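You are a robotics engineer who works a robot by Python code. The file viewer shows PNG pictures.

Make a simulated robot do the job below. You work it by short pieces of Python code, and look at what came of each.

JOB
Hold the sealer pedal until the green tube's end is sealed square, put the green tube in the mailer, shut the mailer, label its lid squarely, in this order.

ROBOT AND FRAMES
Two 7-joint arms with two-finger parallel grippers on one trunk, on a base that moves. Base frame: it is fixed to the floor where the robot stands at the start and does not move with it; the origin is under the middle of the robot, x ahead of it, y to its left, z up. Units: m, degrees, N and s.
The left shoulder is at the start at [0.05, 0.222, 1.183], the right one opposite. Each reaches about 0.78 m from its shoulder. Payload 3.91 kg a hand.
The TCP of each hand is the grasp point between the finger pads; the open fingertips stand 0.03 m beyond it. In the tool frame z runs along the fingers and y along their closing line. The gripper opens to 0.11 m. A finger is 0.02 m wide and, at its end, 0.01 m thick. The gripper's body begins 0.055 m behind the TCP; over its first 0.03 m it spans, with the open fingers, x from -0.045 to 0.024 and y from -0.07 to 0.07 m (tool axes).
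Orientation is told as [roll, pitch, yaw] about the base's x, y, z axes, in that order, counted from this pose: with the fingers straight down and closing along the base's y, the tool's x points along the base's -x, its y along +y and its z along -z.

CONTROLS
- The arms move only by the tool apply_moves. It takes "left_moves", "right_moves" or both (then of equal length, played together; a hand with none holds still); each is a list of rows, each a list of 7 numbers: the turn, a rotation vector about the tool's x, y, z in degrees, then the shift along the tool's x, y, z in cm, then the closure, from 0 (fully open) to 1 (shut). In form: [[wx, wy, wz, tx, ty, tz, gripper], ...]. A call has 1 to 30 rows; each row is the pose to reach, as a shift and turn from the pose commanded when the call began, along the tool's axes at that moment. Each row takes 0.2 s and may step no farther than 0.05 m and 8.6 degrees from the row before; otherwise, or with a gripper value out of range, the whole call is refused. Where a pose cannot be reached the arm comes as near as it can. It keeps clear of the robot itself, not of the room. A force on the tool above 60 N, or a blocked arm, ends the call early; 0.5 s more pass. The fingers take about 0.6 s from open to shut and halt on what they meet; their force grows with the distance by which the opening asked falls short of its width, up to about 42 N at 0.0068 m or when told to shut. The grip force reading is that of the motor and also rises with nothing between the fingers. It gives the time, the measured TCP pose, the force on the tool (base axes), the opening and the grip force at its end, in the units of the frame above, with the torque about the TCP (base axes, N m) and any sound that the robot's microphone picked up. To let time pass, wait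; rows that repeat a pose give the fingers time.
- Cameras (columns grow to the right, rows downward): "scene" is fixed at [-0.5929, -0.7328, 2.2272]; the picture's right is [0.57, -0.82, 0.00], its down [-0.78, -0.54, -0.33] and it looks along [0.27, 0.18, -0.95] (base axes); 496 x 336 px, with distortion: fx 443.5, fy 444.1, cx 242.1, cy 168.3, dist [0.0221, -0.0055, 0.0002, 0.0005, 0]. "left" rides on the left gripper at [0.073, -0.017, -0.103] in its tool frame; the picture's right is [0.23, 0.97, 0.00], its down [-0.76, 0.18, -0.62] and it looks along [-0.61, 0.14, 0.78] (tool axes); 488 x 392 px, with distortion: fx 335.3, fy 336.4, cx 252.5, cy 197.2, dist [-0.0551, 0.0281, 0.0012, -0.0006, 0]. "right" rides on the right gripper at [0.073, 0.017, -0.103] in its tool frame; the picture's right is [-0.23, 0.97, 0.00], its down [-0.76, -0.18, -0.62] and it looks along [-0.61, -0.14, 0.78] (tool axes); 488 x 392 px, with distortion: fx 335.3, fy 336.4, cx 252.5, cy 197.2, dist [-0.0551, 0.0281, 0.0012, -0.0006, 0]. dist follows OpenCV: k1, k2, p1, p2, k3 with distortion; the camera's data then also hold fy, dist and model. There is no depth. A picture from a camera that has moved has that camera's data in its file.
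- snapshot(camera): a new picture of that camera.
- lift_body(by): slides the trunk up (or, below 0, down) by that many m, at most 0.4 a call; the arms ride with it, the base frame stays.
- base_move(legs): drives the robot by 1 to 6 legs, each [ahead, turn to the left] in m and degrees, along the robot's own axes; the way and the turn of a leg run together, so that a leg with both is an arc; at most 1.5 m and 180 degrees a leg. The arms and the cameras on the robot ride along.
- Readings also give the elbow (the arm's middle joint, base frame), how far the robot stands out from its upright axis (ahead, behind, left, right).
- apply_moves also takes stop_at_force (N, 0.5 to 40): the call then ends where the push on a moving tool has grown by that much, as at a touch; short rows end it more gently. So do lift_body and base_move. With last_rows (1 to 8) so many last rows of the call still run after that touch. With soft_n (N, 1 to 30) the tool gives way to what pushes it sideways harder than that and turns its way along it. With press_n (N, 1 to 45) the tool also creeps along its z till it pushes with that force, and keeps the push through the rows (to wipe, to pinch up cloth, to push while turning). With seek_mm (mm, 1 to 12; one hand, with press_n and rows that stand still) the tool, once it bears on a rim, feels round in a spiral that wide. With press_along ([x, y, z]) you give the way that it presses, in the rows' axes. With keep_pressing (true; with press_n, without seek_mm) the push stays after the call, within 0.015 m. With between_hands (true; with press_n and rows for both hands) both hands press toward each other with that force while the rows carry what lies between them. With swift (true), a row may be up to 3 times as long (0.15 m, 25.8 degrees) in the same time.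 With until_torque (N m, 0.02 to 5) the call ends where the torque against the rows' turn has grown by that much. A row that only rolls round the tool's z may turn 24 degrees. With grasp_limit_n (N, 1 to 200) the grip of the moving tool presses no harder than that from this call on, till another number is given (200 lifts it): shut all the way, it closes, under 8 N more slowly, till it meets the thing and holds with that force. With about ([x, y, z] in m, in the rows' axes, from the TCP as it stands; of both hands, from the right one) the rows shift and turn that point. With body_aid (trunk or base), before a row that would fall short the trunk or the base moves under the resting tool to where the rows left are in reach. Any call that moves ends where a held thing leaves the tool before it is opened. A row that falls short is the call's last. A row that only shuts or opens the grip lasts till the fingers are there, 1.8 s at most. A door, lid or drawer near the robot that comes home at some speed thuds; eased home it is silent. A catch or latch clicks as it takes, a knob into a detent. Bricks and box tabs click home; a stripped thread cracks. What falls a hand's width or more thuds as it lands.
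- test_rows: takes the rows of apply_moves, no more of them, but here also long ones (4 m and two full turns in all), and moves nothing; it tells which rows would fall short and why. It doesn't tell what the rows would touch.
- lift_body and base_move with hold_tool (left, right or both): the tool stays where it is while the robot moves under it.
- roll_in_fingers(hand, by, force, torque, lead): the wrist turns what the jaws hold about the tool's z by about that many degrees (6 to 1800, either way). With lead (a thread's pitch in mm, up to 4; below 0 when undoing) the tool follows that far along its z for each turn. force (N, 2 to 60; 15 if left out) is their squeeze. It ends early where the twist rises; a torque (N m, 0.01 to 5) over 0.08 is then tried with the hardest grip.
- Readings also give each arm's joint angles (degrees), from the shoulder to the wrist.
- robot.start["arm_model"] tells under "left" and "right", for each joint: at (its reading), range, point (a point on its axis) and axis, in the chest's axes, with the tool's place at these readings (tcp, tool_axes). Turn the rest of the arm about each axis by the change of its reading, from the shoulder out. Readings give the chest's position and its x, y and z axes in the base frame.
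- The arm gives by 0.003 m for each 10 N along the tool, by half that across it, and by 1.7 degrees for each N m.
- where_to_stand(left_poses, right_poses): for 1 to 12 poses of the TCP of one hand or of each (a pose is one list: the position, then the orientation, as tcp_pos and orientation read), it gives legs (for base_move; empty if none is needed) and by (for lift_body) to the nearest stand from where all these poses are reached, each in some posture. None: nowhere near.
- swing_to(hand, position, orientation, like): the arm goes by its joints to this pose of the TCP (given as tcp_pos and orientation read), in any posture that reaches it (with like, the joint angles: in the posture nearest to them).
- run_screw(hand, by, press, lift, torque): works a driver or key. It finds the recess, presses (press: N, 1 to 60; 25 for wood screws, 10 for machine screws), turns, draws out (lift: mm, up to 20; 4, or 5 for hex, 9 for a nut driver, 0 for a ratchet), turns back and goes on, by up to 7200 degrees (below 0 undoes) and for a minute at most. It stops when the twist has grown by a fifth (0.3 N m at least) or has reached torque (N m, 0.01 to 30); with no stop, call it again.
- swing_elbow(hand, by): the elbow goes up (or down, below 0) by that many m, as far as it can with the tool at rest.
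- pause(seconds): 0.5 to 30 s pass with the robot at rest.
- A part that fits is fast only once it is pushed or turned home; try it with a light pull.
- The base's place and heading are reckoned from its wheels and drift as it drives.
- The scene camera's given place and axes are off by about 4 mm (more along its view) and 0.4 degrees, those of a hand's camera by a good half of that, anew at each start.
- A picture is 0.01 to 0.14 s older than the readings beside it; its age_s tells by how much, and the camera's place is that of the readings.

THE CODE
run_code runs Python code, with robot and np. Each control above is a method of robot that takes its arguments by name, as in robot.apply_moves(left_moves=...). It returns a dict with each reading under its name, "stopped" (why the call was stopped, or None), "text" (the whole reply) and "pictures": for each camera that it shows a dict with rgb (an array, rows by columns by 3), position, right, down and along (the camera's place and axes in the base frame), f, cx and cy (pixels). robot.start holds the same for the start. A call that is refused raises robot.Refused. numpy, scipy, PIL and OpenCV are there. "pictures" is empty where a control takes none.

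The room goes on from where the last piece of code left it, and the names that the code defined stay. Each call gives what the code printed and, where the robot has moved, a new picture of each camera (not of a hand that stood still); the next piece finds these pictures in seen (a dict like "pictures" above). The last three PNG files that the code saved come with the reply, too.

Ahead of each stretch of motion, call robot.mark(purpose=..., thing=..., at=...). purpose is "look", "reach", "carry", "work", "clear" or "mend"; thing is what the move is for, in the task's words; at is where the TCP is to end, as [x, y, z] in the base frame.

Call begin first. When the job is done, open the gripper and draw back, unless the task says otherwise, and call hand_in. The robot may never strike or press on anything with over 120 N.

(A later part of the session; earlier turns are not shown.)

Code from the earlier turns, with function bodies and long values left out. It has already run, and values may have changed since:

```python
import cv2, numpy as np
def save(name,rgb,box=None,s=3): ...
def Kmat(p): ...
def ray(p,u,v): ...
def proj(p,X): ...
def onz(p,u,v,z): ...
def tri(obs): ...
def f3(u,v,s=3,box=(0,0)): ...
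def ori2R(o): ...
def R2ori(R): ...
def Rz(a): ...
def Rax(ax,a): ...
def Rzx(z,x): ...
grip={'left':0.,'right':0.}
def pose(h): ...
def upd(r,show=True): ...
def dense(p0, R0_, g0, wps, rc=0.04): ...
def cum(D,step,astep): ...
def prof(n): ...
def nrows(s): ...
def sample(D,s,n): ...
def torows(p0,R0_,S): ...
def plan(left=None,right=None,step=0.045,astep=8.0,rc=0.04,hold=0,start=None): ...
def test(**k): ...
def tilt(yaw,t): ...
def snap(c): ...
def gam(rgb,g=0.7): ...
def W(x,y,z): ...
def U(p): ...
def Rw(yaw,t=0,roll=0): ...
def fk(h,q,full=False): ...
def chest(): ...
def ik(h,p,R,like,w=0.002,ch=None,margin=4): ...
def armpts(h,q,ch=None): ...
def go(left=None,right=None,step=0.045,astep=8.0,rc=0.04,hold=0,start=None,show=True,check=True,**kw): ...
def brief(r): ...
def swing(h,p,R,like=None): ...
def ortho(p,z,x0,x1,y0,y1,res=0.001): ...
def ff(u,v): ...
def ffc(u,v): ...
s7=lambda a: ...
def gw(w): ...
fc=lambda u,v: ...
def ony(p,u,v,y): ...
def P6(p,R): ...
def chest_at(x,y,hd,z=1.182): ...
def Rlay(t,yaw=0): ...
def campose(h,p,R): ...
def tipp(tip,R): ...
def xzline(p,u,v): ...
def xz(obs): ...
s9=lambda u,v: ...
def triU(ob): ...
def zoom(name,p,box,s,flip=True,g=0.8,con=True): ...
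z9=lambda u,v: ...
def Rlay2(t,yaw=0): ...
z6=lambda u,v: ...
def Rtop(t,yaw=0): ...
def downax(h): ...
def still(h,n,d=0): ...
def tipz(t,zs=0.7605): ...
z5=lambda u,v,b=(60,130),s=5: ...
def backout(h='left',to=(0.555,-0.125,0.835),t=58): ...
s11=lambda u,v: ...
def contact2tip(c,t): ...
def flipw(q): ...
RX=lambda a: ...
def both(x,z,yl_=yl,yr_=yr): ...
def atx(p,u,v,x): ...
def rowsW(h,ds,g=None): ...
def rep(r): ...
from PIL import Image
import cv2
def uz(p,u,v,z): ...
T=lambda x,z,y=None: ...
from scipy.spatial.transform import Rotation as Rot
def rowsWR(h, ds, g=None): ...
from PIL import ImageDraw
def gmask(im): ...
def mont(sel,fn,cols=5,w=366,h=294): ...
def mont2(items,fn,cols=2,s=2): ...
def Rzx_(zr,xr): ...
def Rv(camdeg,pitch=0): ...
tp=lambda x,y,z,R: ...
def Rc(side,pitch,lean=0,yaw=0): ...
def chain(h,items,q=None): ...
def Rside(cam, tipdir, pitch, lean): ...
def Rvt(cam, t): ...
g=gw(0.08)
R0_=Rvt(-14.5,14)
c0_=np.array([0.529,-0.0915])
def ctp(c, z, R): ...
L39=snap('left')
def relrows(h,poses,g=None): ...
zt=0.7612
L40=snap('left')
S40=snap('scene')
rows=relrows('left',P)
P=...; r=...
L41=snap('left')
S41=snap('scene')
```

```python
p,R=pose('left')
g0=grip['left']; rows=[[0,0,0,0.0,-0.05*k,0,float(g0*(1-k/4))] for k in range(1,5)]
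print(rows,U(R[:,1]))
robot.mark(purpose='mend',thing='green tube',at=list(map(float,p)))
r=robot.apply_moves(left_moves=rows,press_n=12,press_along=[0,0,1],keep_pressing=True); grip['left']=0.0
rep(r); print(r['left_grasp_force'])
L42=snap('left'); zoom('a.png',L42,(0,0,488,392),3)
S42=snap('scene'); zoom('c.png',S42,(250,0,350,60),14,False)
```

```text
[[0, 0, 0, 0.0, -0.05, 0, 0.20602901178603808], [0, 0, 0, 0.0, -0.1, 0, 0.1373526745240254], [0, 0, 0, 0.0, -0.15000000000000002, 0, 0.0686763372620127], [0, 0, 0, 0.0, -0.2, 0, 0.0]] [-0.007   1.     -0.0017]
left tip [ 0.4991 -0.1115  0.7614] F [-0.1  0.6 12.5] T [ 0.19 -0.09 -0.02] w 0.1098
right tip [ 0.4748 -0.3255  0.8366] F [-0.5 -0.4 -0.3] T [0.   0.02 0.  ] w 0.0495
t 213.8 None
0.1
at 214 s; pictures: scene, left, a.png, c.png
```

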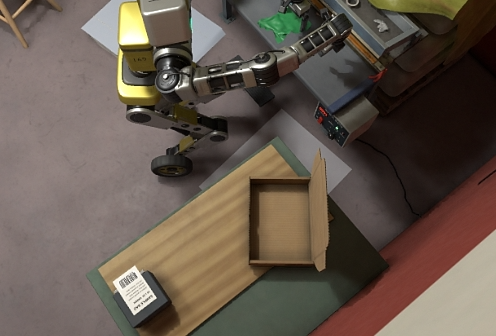

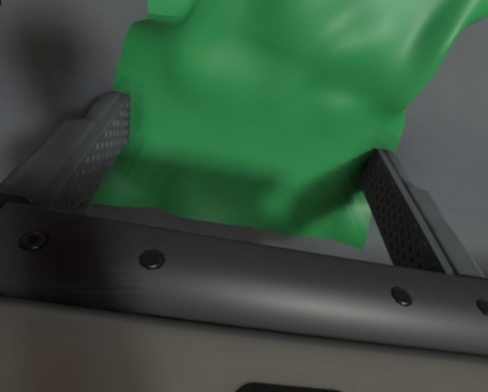

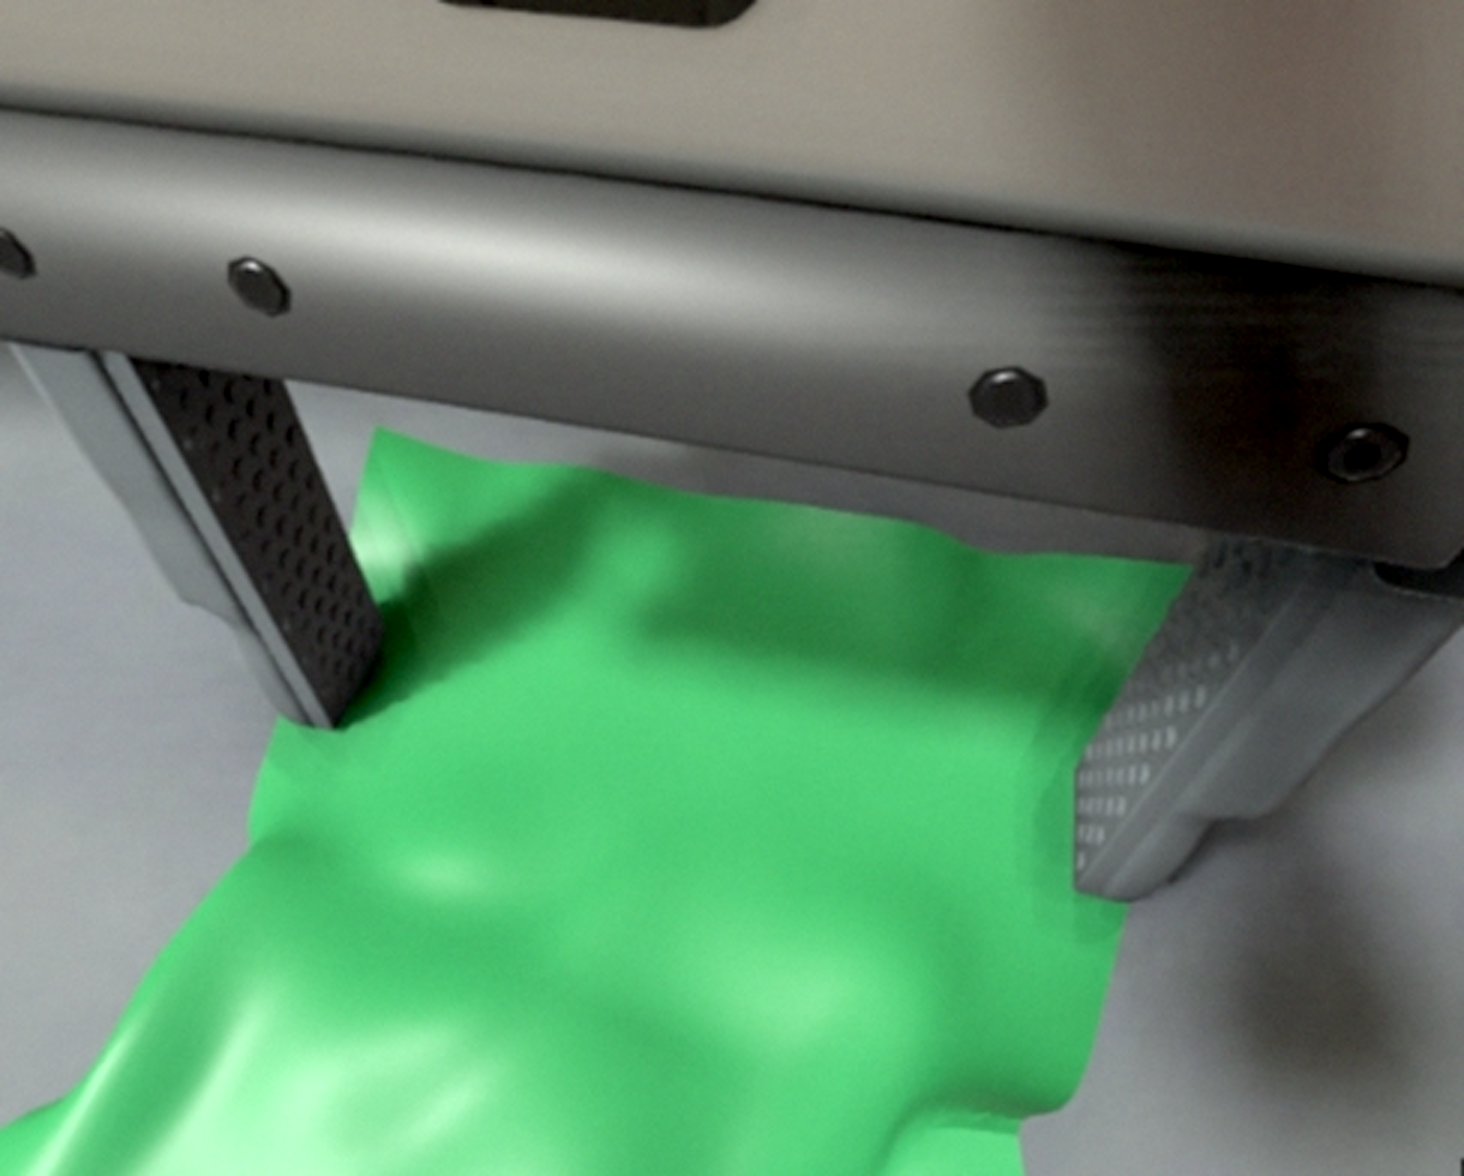

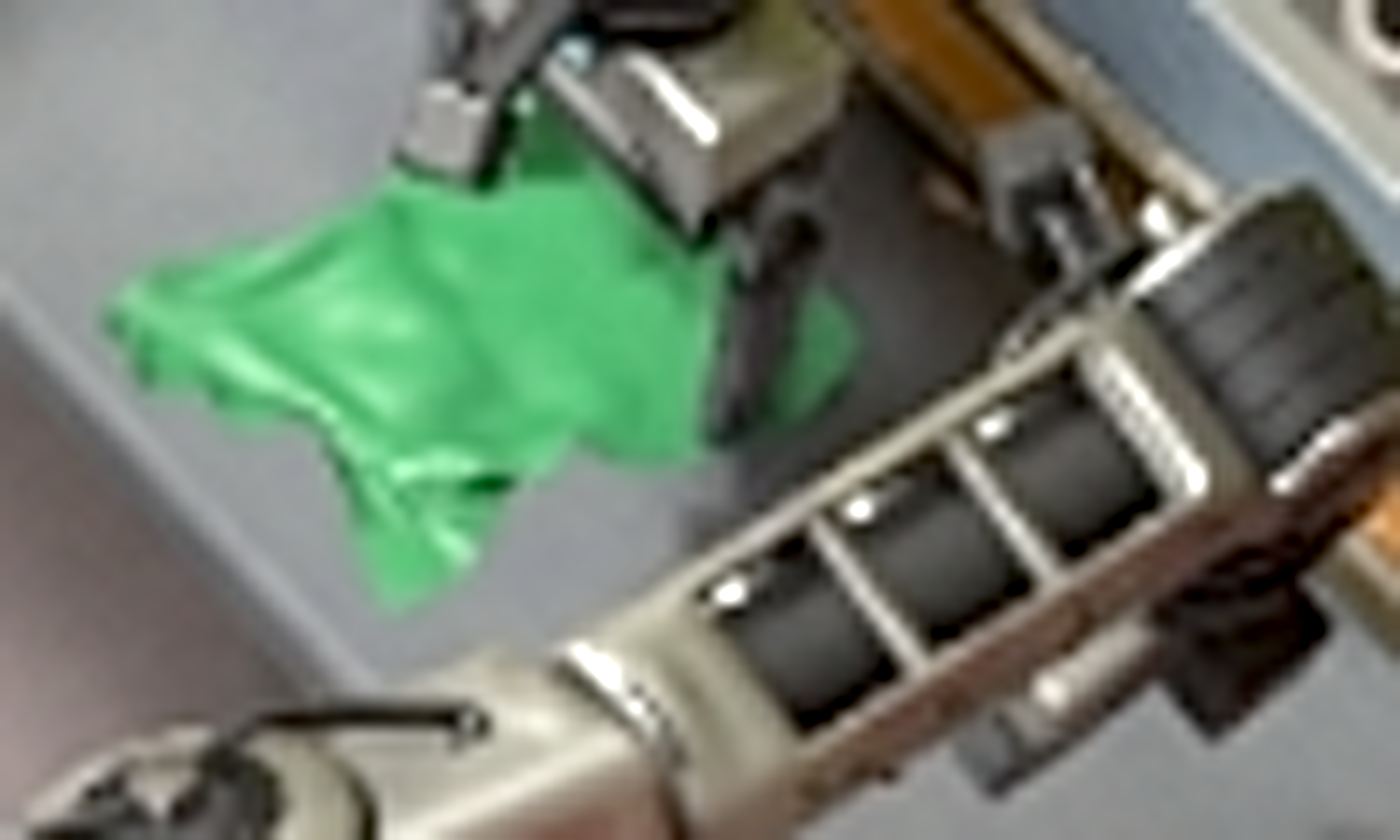

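```python
RL=lambda pt,lean=14:Rside(103,-1,pt,lean)
RR=lambda pt,lean=14:Rside(-85,1,pt,lean)
chain('left',[(pt,tp(x,-0.068,z,RL(pt)),RL(pt)) for x,z,pt in ((0.475,0.82,0),(0.475,0.76,0),(0.52,0.80,25),(0.58,0.80,50),(0.58,0.82,65))],[93,45,-95,100,-87,86,-160])
chain('right',[(pt,tp(x,-0.155,z,RR(pt)),RR(pt)) for x,z,pt in ((0.475,0.82,0),(0.475,0.76,0),(0.52,0.80,25),(0.58,0.80,50),(0.58,0.82,65))],[104,3,-112,40,-52,79,90])
pl,Rl_=pose('left'); g5=gw(0.05)
Lw=[(pl+W(0,0,0.025),Rl_,0.0),(tp(0.475,-0.045,0.825,RL(0)),RL(0),g5)]
Rm=Rside(180,1,5,15); Rm2=Rside(0,1,5,15)
for Rmid in (Rm,Rm2):
    Rw_=[(W(0.465,-0.28,0.87),Rmid,g5),(tp(0.475,-0.19,0.825,RR(0)),RR(0),g5)]
    rows=plan(left=Lw,right=Rw_,step=0.04,rc=0.01); print(len(rows['left_moves']))
    print(robot.test_rows(**rows)['text'][:600])
```

```text
left 0 [  96.   56.  -89.  110.  -84.   81. -168.] [0.    0.001]
left 0 [  90.   56.  -92.  111.  -91.   74. -168.] [0. 0.]
left 25 [  95.   56.  -94.  120. -114.   78. -159.] [0.    0.001]
left 50 [  91.   55. -101.  122. -147.   79. -153.] [0.    0.002]
left 65 [ 108.   47. -127.  125. -160.   83. -134.] [0.002 0.011]
right 0 [ 104.  -13. -110.   41.  -50.   82.  100.] [0.    0.001]
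right 0 [  98.  -13. -113.   42.  -52.   76.   99.] [0. 0.]
right 25 [ 105.   -3. -113.   65.  -63.   48.  108.] [0.001 0.003]
right 50 [ 101.   -2. -118.   69.  -96.   20.  130.] [0.001 0.009]
right 65 [  84.    7.  -96.   79. -144.   27.  147.] [0.001 0.007]
25
right hand would fall short: row 13, 14, 15, 16, 17, 18, 19, 20, 21, 22, 23, 24 (row 13: joint 7 at its end (1 is at the shoulder); short by 0.005 m and 6.0 degrees; another posture of the arm reaches the last pose; with body_aid the robot looks for a place from which the rows are in reach)
24
every row is in reach
at 214 s; pictures: scene
```

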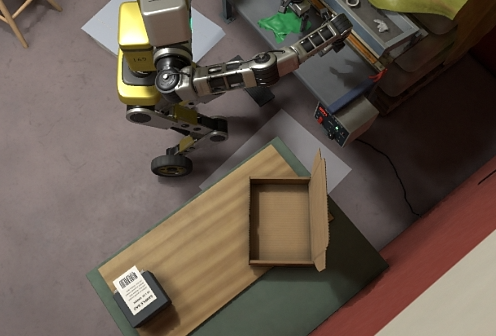

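```python
RL=lambda pt,lean=14:Rside(106,-1,pt,lean)
Lw=[(pl+W(0,0,0.025),Rl_,0.0),(tp(0.475,-0.04,0.825,RL(0)),RL(0),g5)]
Rw_=[(W(0.465,-0.29,0.87),Rm2,g5),(tp(0.475,-0.19,0.825,RR(0)),RR(0),g5)]
robot.mark(purpose='reach',thing='green tube',at=list(map(float,Lw[-1][0])))
r=go(left=Lw,right=Rw_,step=0.04,rc=0.01); rep(r)
L43=snap('left');R43=snap('right');S43=snap('scene')
zoom('a.png',L43,(0,0,488,392),3,False);zoom('b.png',R43,(0,0,488,392),3,False)
```

```text
t 219.0 stopped: None
left U [ 0.4769 -0.0322  0.847 ] ori [ -4.4 -13.3 -73.6] F [ 0.8  0.2 -0.2] w 0.0496 g 0.0 q [95.4, 61.2, -86.5, 113.0, -83.0, 82.7, -167.4]
right U [ 0.4756 -0.1979  0.8535] ori [ -0.8 -13.8  94.9] F [-1.   0.1  1.2] w 0.0495 g 0.0 q [107.7, -13.1, -122.1, 37.6, -37.0, 82.0, 92.5]
left tip [ 0.4766 -0.0394  0.8179] F [ 0.8  0.2 -0.2] T [-0.01  0.03 -0.04] w 0.0496
right tip [ 0.4754 -0.1907  0.8244] F [-1.   0.1  1.2] T [0. 0. 0.] w 0.0495
t 219.0 None
at 219 s; pictures: scene, right, left, a.png, b.png
```

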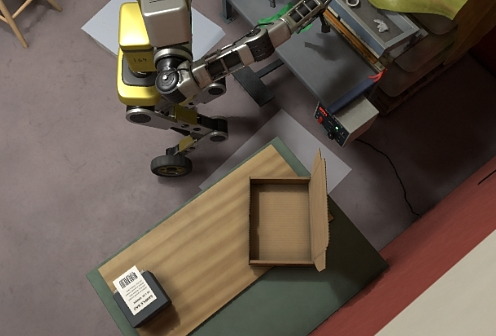

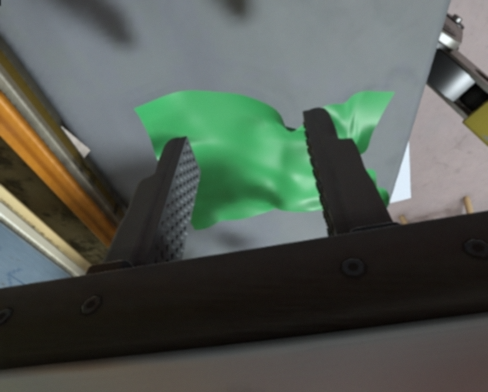

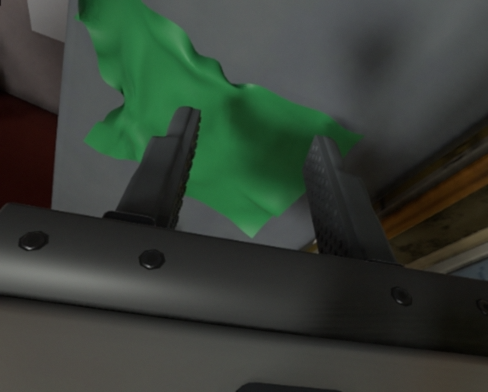

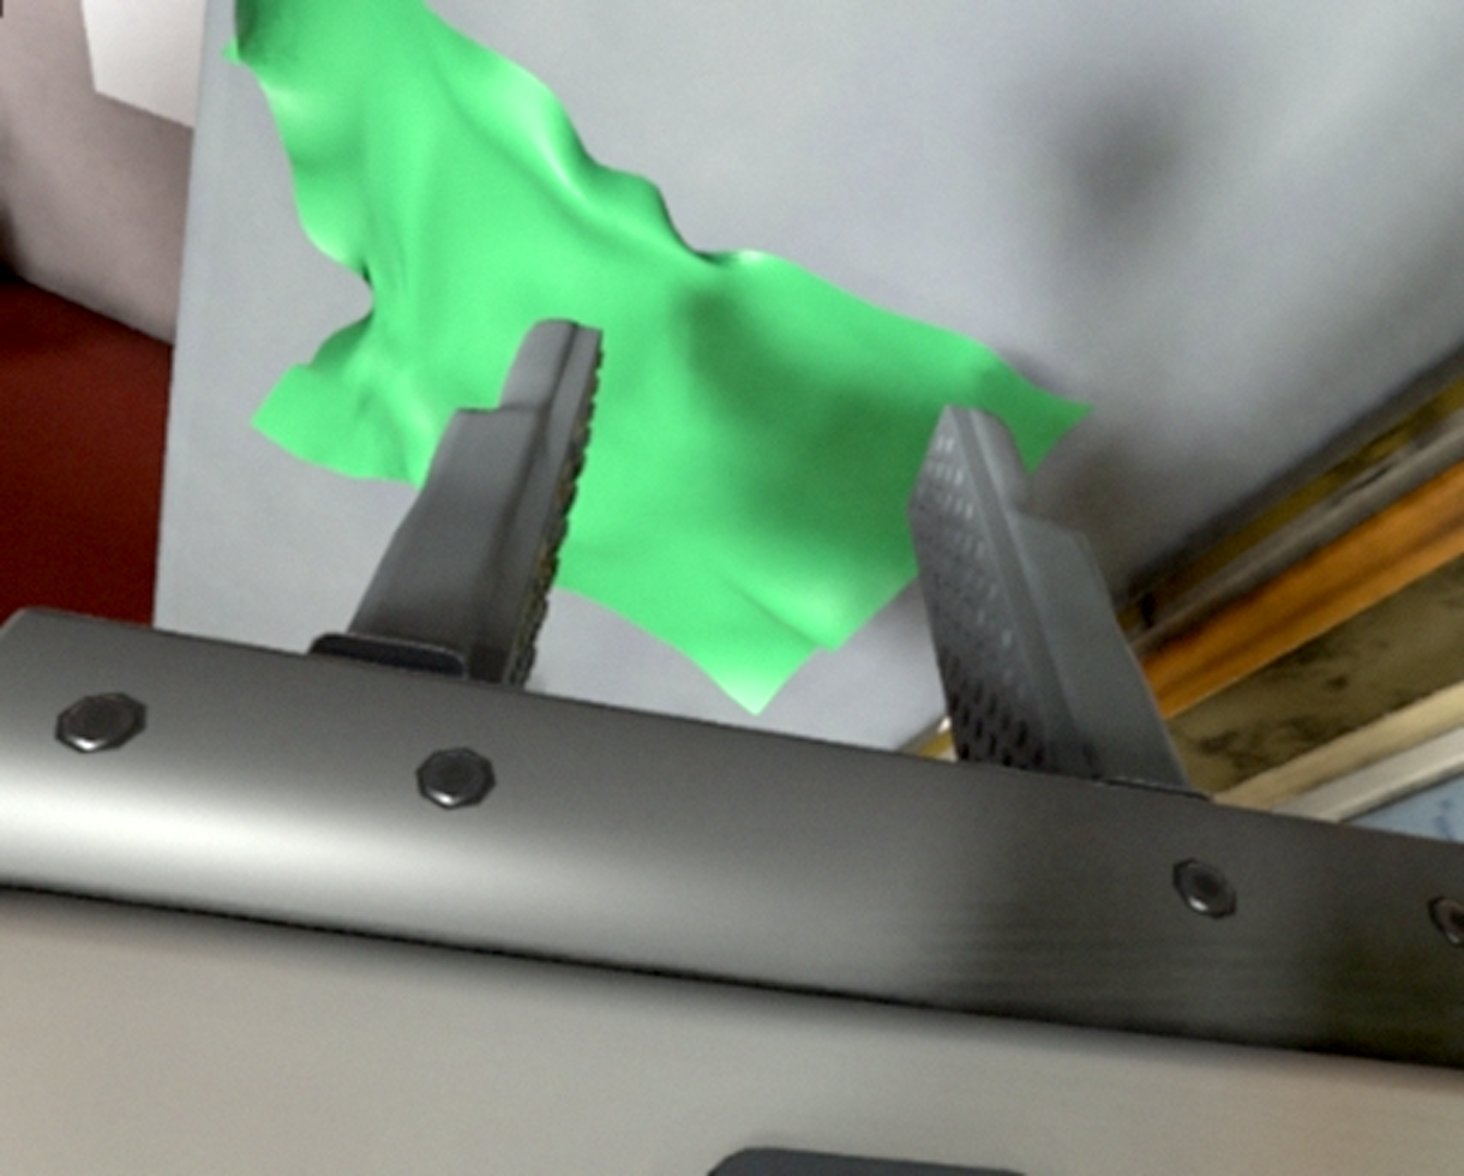

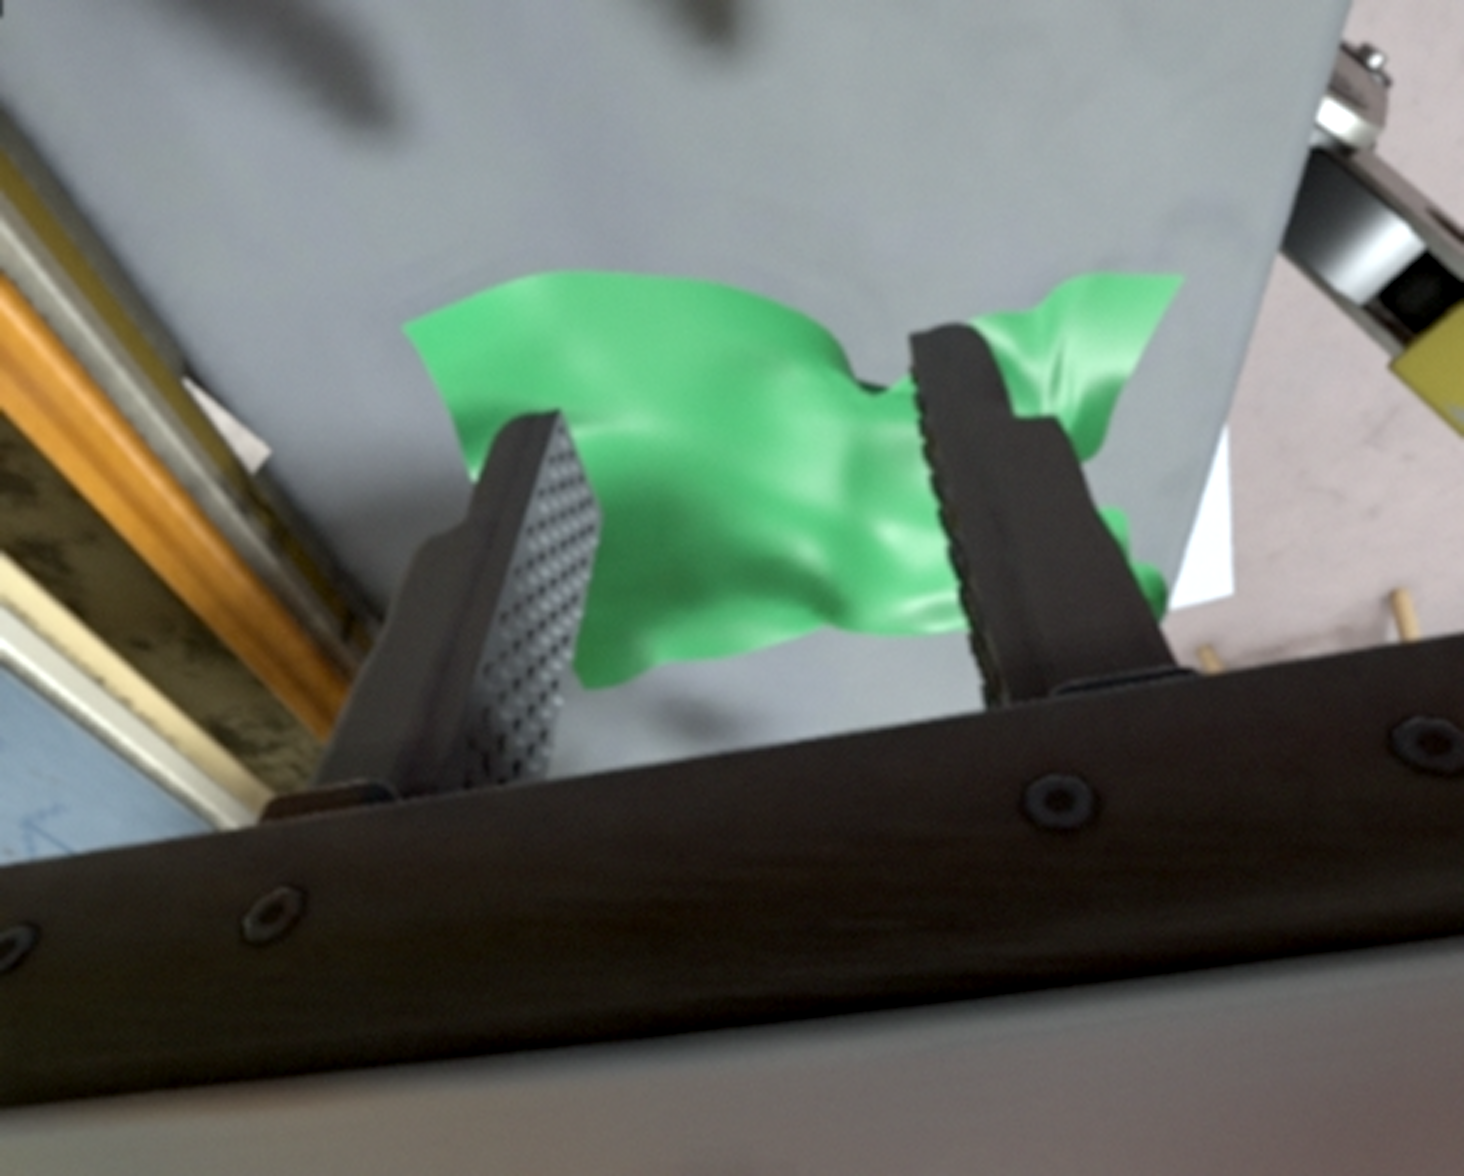

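```python
def outline(p,z,minarea=300):
    m=gmask(p['rgb']).astype(np.uint8); m=cv2.morphologyEx(m,cv2.MORPH_OPEN,np.ones((2,2),np.uint8))
    cs,_=cv2.findContours(m,cv2.RETR_EXTERNAL,cv2.CHAIN_APPROX_NONE)
    return [np.array([U(onz(p,float(u),float(v),z)) for u,v in c[:,0]]) for c in cs if cv2.contourArea(c)>minarea]
def plot(items,x0=0.34,x1=0.68,y0=-0.26,y1=0.04,s=3500,fn='a.png',marks=()):
    I=Image.new('RGB',(int((y1-y0)*s),int((x1-x0)*s)),'white'); d=ImageDraw.Draw(I)
    f=lambda x,y:((y1-y)*s,(x1-x)*s)
    for x in np.arange(np.ceil(x0*50)/50,x1,0.02): d.line([f(x,y0),f(x,y1)],fill=(220,220,220)); d.text(f(x,y1),'%.2f'%x,fill='black')
    for y in np.arange(np.ceil(y0*50)/50,y1,0.02): d.line([f(x0,y),f(x1,y)],fill=(220,220,220)); d.text(f(x1,y),'%.2f'%y,fill='black')
    for x in (0.357,0.597,0.609,0.628): d.line([f(x,y0),f(x,y1)],fill=(255,150,0))
    for cs,col in items:
        for c in cs: d.line([f(a[0],a[1]) for a in c],fill=col,width=2)
    for m in marks: a=f(m[0],m[1]); d.ellipse([a[0]-5,a[1]-5,a[0]+5,a[1]+5],outline='black')
    I.save(fn)
plot([(outline(L43,0.763),'red'),(outline(R43,0.763),'blue'),(outline(L42,0.763),'green')])
print(triU([(L43,757/3,714/3),(R43,404/3,326/3)]),triU([(L43,1092/3,407/3),(R43,585/3,688/3)]),triU([(L43,250/3,424/3),(R43,1183/3,277/3)]))
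```

```text
(array([ 0.545 , -0.1796,  0.7685]), 0.0015) (array([ 0.5479, -0.0383,  0.7651]), 0.0019) (array([ 0.3871, -0.1568,  0.7597]), 0.0003)
at 219 s; pictures: a.png
```

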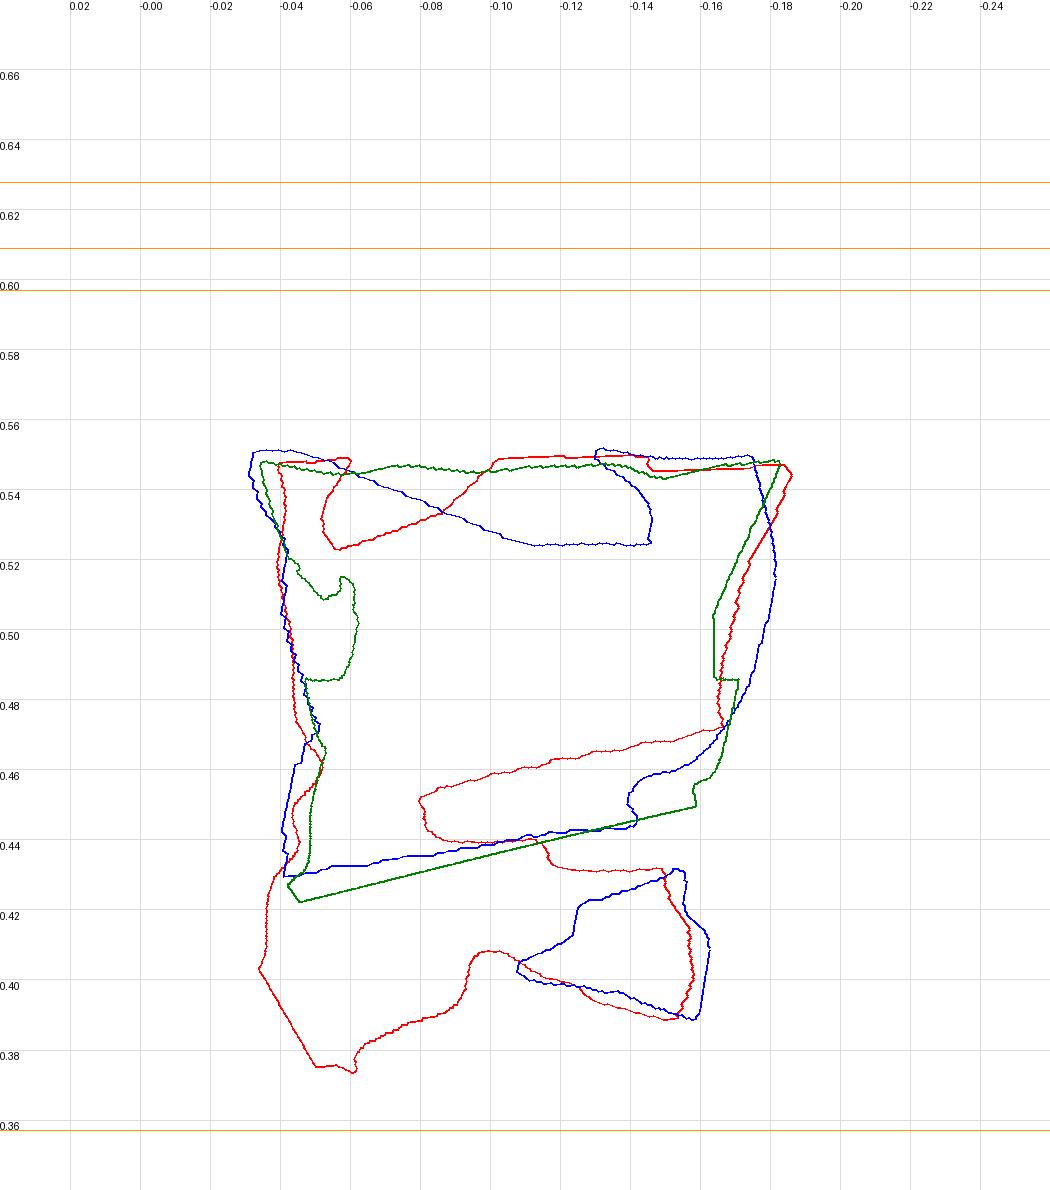

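```python
g45=gw(0.045)
RL=lambda pt,lean=18:Rside(106,-1,pt,lean)
RR=lambda pt,lean=18:Rside(-85,1,pt,lean)
zc=0.7607+0.01*np.sin(np.radians(18))
Lw=[(tp(0.485,-0.066,zc+0.022,RL(0)),RL(0),g45),(tp(0.485,-0.069,zc+0.008,RL(0)),RL(0),g45)]
Rw_=[(tp(0.485,-0.151,zc+0.018,RR(0)),RR(0),g45),(tp(0.485,-0.148,zc+0.003,RR(0)),RR(0),g45)]
for R_ in (RL(0),RR(0)): print(U(R_[:,1]))
rows=plan(left=Lw,right=Rw_,step=0.025,rc=0.005); print(robot.test_rows(**rows)['text'][:600])
```

```text
[ 0.9613  0.2621 -0.0852]
[-0.9962 -0.0829 -0.0269]
every row is in reach
at 219 s; pictures: scene
```

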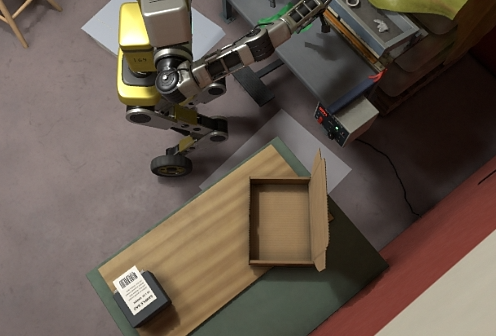

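```python
PY=lambda pt:Rot.from_rotvec(W(0,-1,0)*np.radians(pt)).as_matrix()
RL=lambda pt,lean=18:PY(pt)@Rvt(106,-lean)
RR=lambda pt,lean=18:PY(pt)@Rvt(-85,-lean)
for R_ in (RL(0),RR(0)): print(U(R_[:,1]),U(R_[:,2]))
# left is commanded 7 mm lower than it reads (left over from the press), so its rows end that much deeper: none needed here
Lw=[(tp(0.486,-0.066,zc+0.02,RL(0)),RL(0),g45),(tp(0.486,-0.069,zc+0.004,RL(0)),RL(0),g45)]
Rw_=[(tp(0.485,-0.151,zc+0.02,RR(0)),RR(0),g45),(tp(0.485,-0.148,zc+0.004,RR(0)),RR(0),g45)]
robot.mark(purpose='reach',thing='green tube',at=list(map(float,Lw[-1][0])))
r=go(left=Lw,right=Rw_,step=0.025,rc=0.005); rep(r)
for h in ('left','right'): print(U(pose(h)[1][:,1]))
L44=snap('left');R44=snap('right')
zoom('a.png',L44,(0,0,488,392),3,False);zoom('b.png',R44,(0,0,488,392),3,False)
```

```text
[0.9613 0.2756 0.    ] [ 0.0852 -0.297  -0.9511]
[-0.9962 -0.0872  0.    ] [-0.0269  0.3078 -0.9511]
t 220.3 stopped: None
left U [ 0.486  -0.0605  0.7963] ori [  0.1 -17.8 -74.2] F [-0.2 -0.4 -0.4] w 0.0451 g 0.0 q [90.1, 58.5, -91.1, 113.7, -95.4, 71.9, -163.5]
right U [ 0.4846 -0.1561  0.794 ] ori [ -0.2 -18.   95.1] F [ 0.3  0.6 -0.5] w 0.0424 g 0.0 q [98.7, -18.9, -122.1, 31.1, -37.2, 79.0, 91.5]
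left tip [ 0.4885 -0.0693  0.7677] F [-0.2 -0.4 -0.4] T [ 0.03 -0.01 -0.02] w 0.0451
right tip [ 0.4839 -0.1469  0.7655] F [ 0.3  0.6 -0.5] T [-0.02 -0.04 -0.04] w 0.0424
t 220.3 None
[0.9621 0.2728 0.0017]
[-0.9961 -0.0878 -0.0033]
at 220 s; pictures: scene, right, left, a.png, b.png
```

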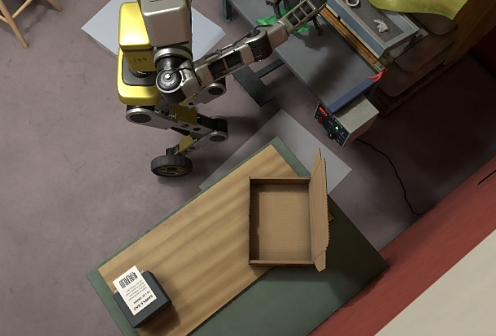

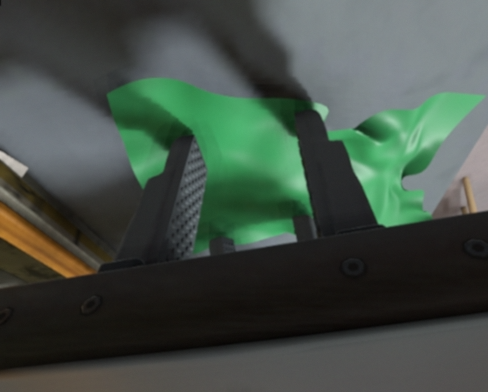

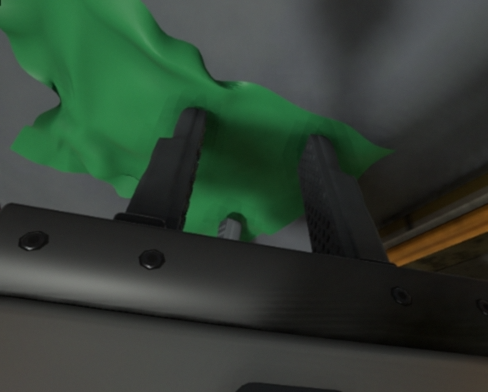

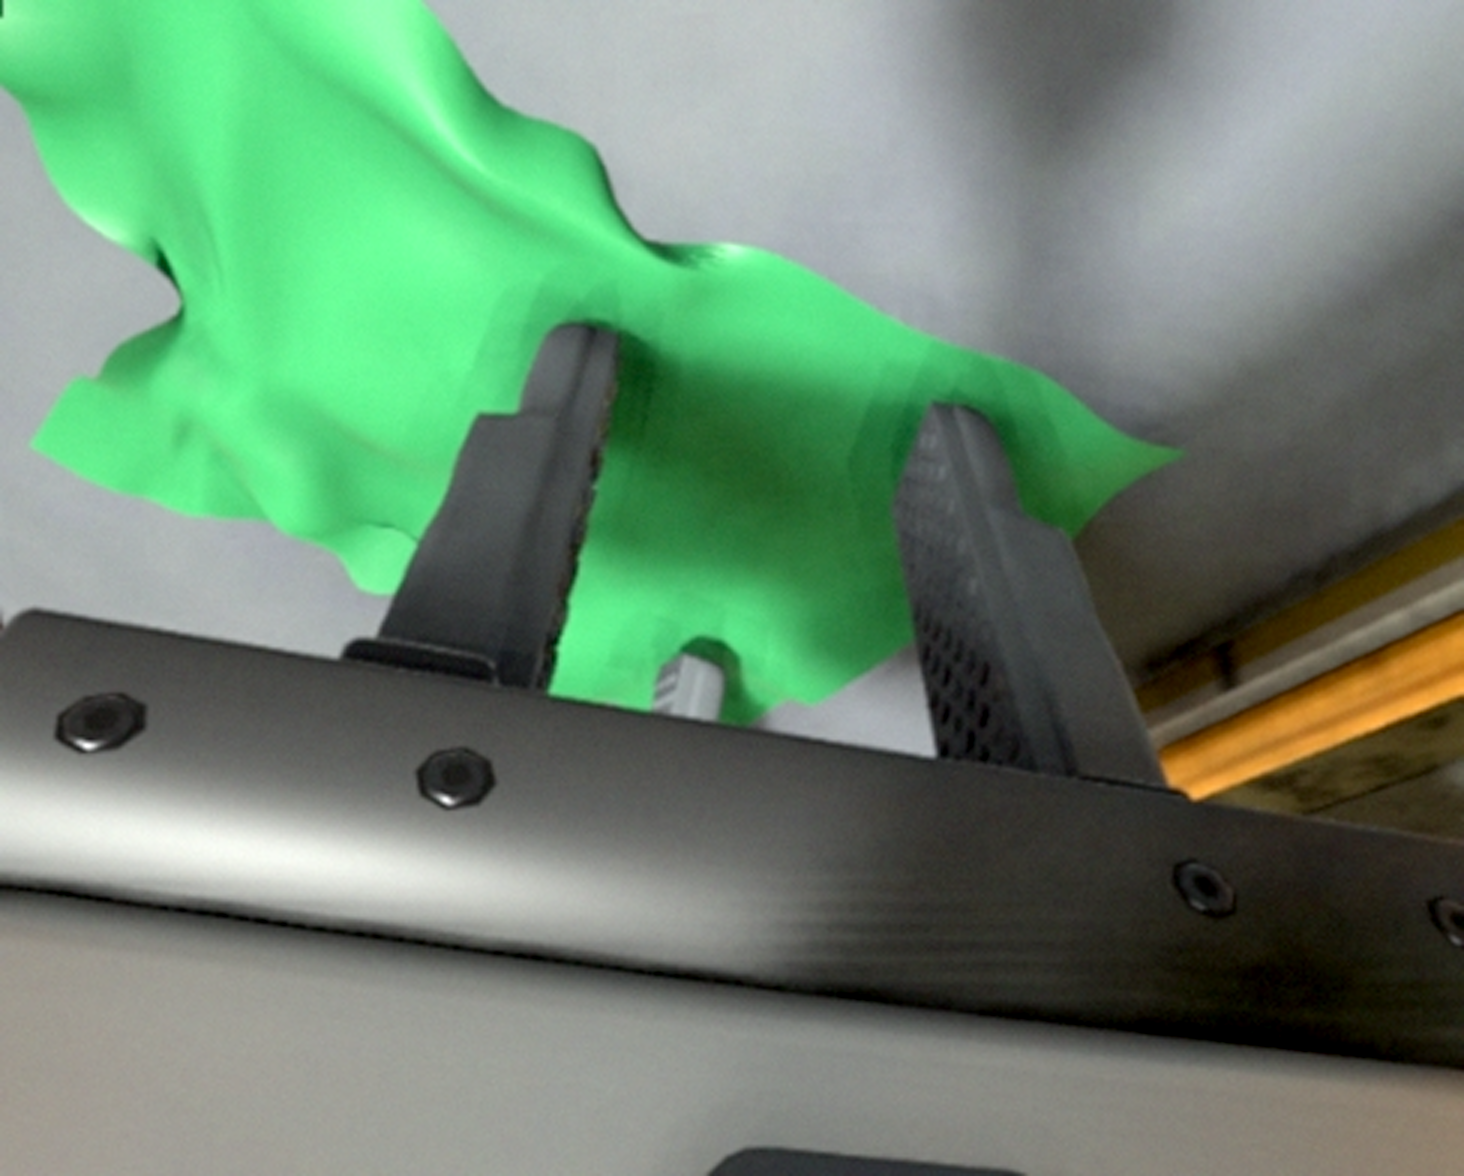

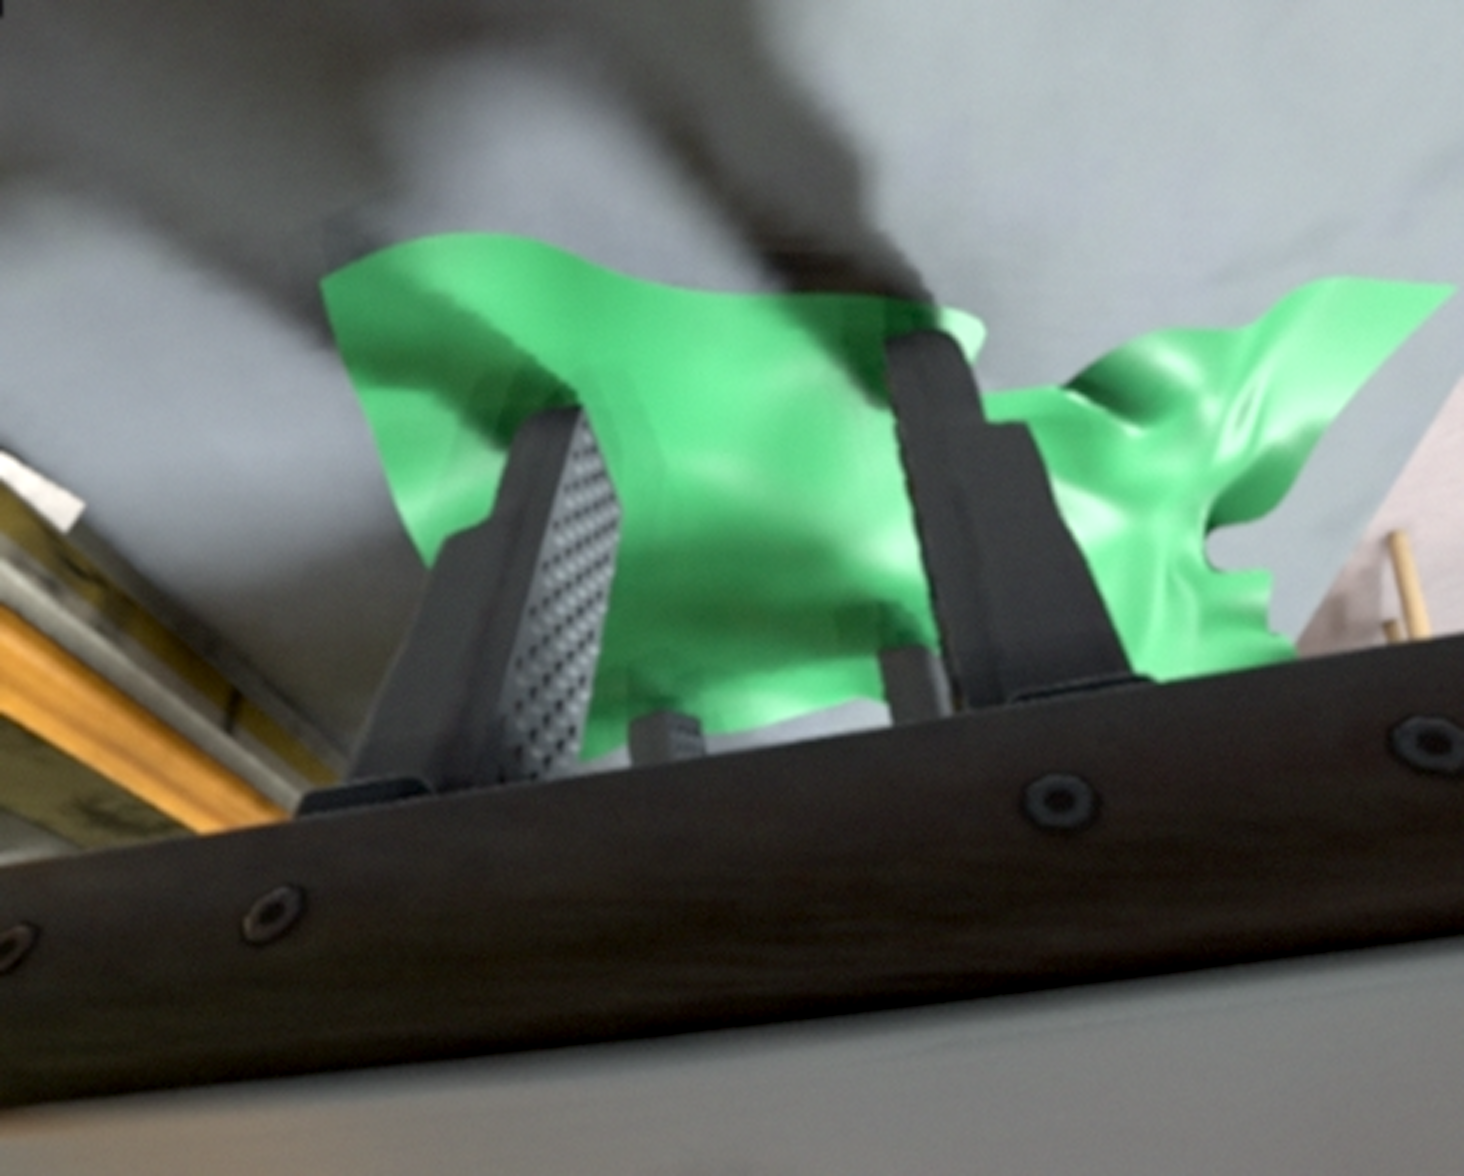

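```python
robot.mark(purpose='reach',thing='green tube',at=list(map(float,pose('left')[0]+W(0,0,-0.004))))
r=robot.apply_moves(right_moves=still('right',2),press_n=8,press_along=downax('right'),keep_pressing=True); rep(r)
r=robot.apply_moves(left_moves=still('left',3),press_n=8,press_along=downax('left'),keep_pressing=True); rep(r)
```

```text
left tip [ 0.4883 -0.0691  0.7683] F [-0.5  0.4 -0.5] T [ 0.01 -0.04  0.01] w 0.0451
right tip [ 0.4843 -0.1475  0.7633] F [-0.5  0.5  7.3] T [ 0.04  0.13 -0.01] w 0.0439
t 221.2 None
left tip [ 0.4864 -0.0691  0.7644] F [0.8 1.3 9.6] T [-0.01  0.14 -0.02] w 0.0447
right tip [ 0.484  -0.1477  0.7633] F [-0.2  0.5  7.2] T [-0.03  0.13  0.02] w 0.0437
t 222.2 None
at 222 s; pictures: scene, left
```

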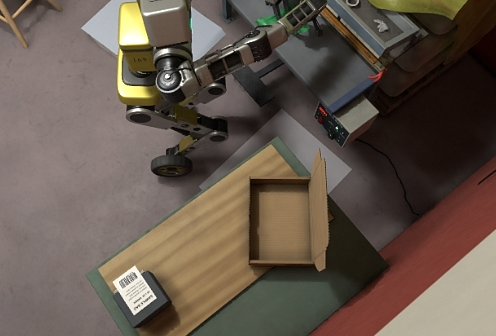

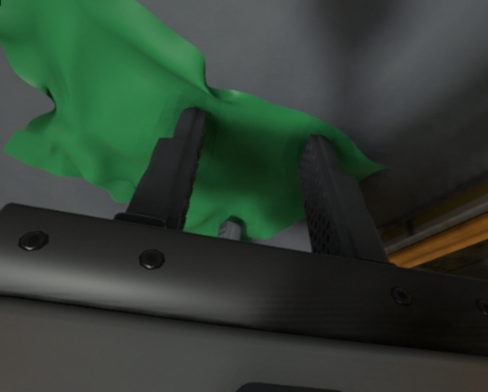

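```python
def rowsG(h,gs,rotY=0.3,dz=-0.0004):
    p,R=pose(h); w=R.T@W(0,1,0)*rotY; t=100*R.T@W(0,0,dz)
    return [[*map(float,w),*map(float,t*(1+0.05*i)),float(g)] for i,g in enumerate(gs)]
gs=[g45,0.7,0.8,0.9,0.997,0.997]
robot.mark(purpose='reach',thing='green tube',at=list(map(float,pose('left')[0])))
r=robot.apply_moves(left_moves=rowsG('left',gs),right_moves=rowsG('right',gs)); grip['left']=grip['right']=0.997
rep(r); print(r['left_grasp_force'],r['right_grasp_force'])
L45=snap('left');R45=snap('right')
zoom('a.png',L45,(0,0,488,392),3,False);zoom('b.png',R45,(0,0,488,392),3,False)
```

```text
left tip [ 0.486  -0.07    0.7637] F [ 1.5 -0.8 10.2] T [-0.05  0.    0.01] w 0.0017
right tip [ 0.4854 -0.1459  0.7642] F [-0.1  0.6  7.2] T [0.02 0.01 0.01] w 0.0017
t 233.6 None
5.9 25.6
at 234 s; pictures: scene, right, left, a.png, b.png
```

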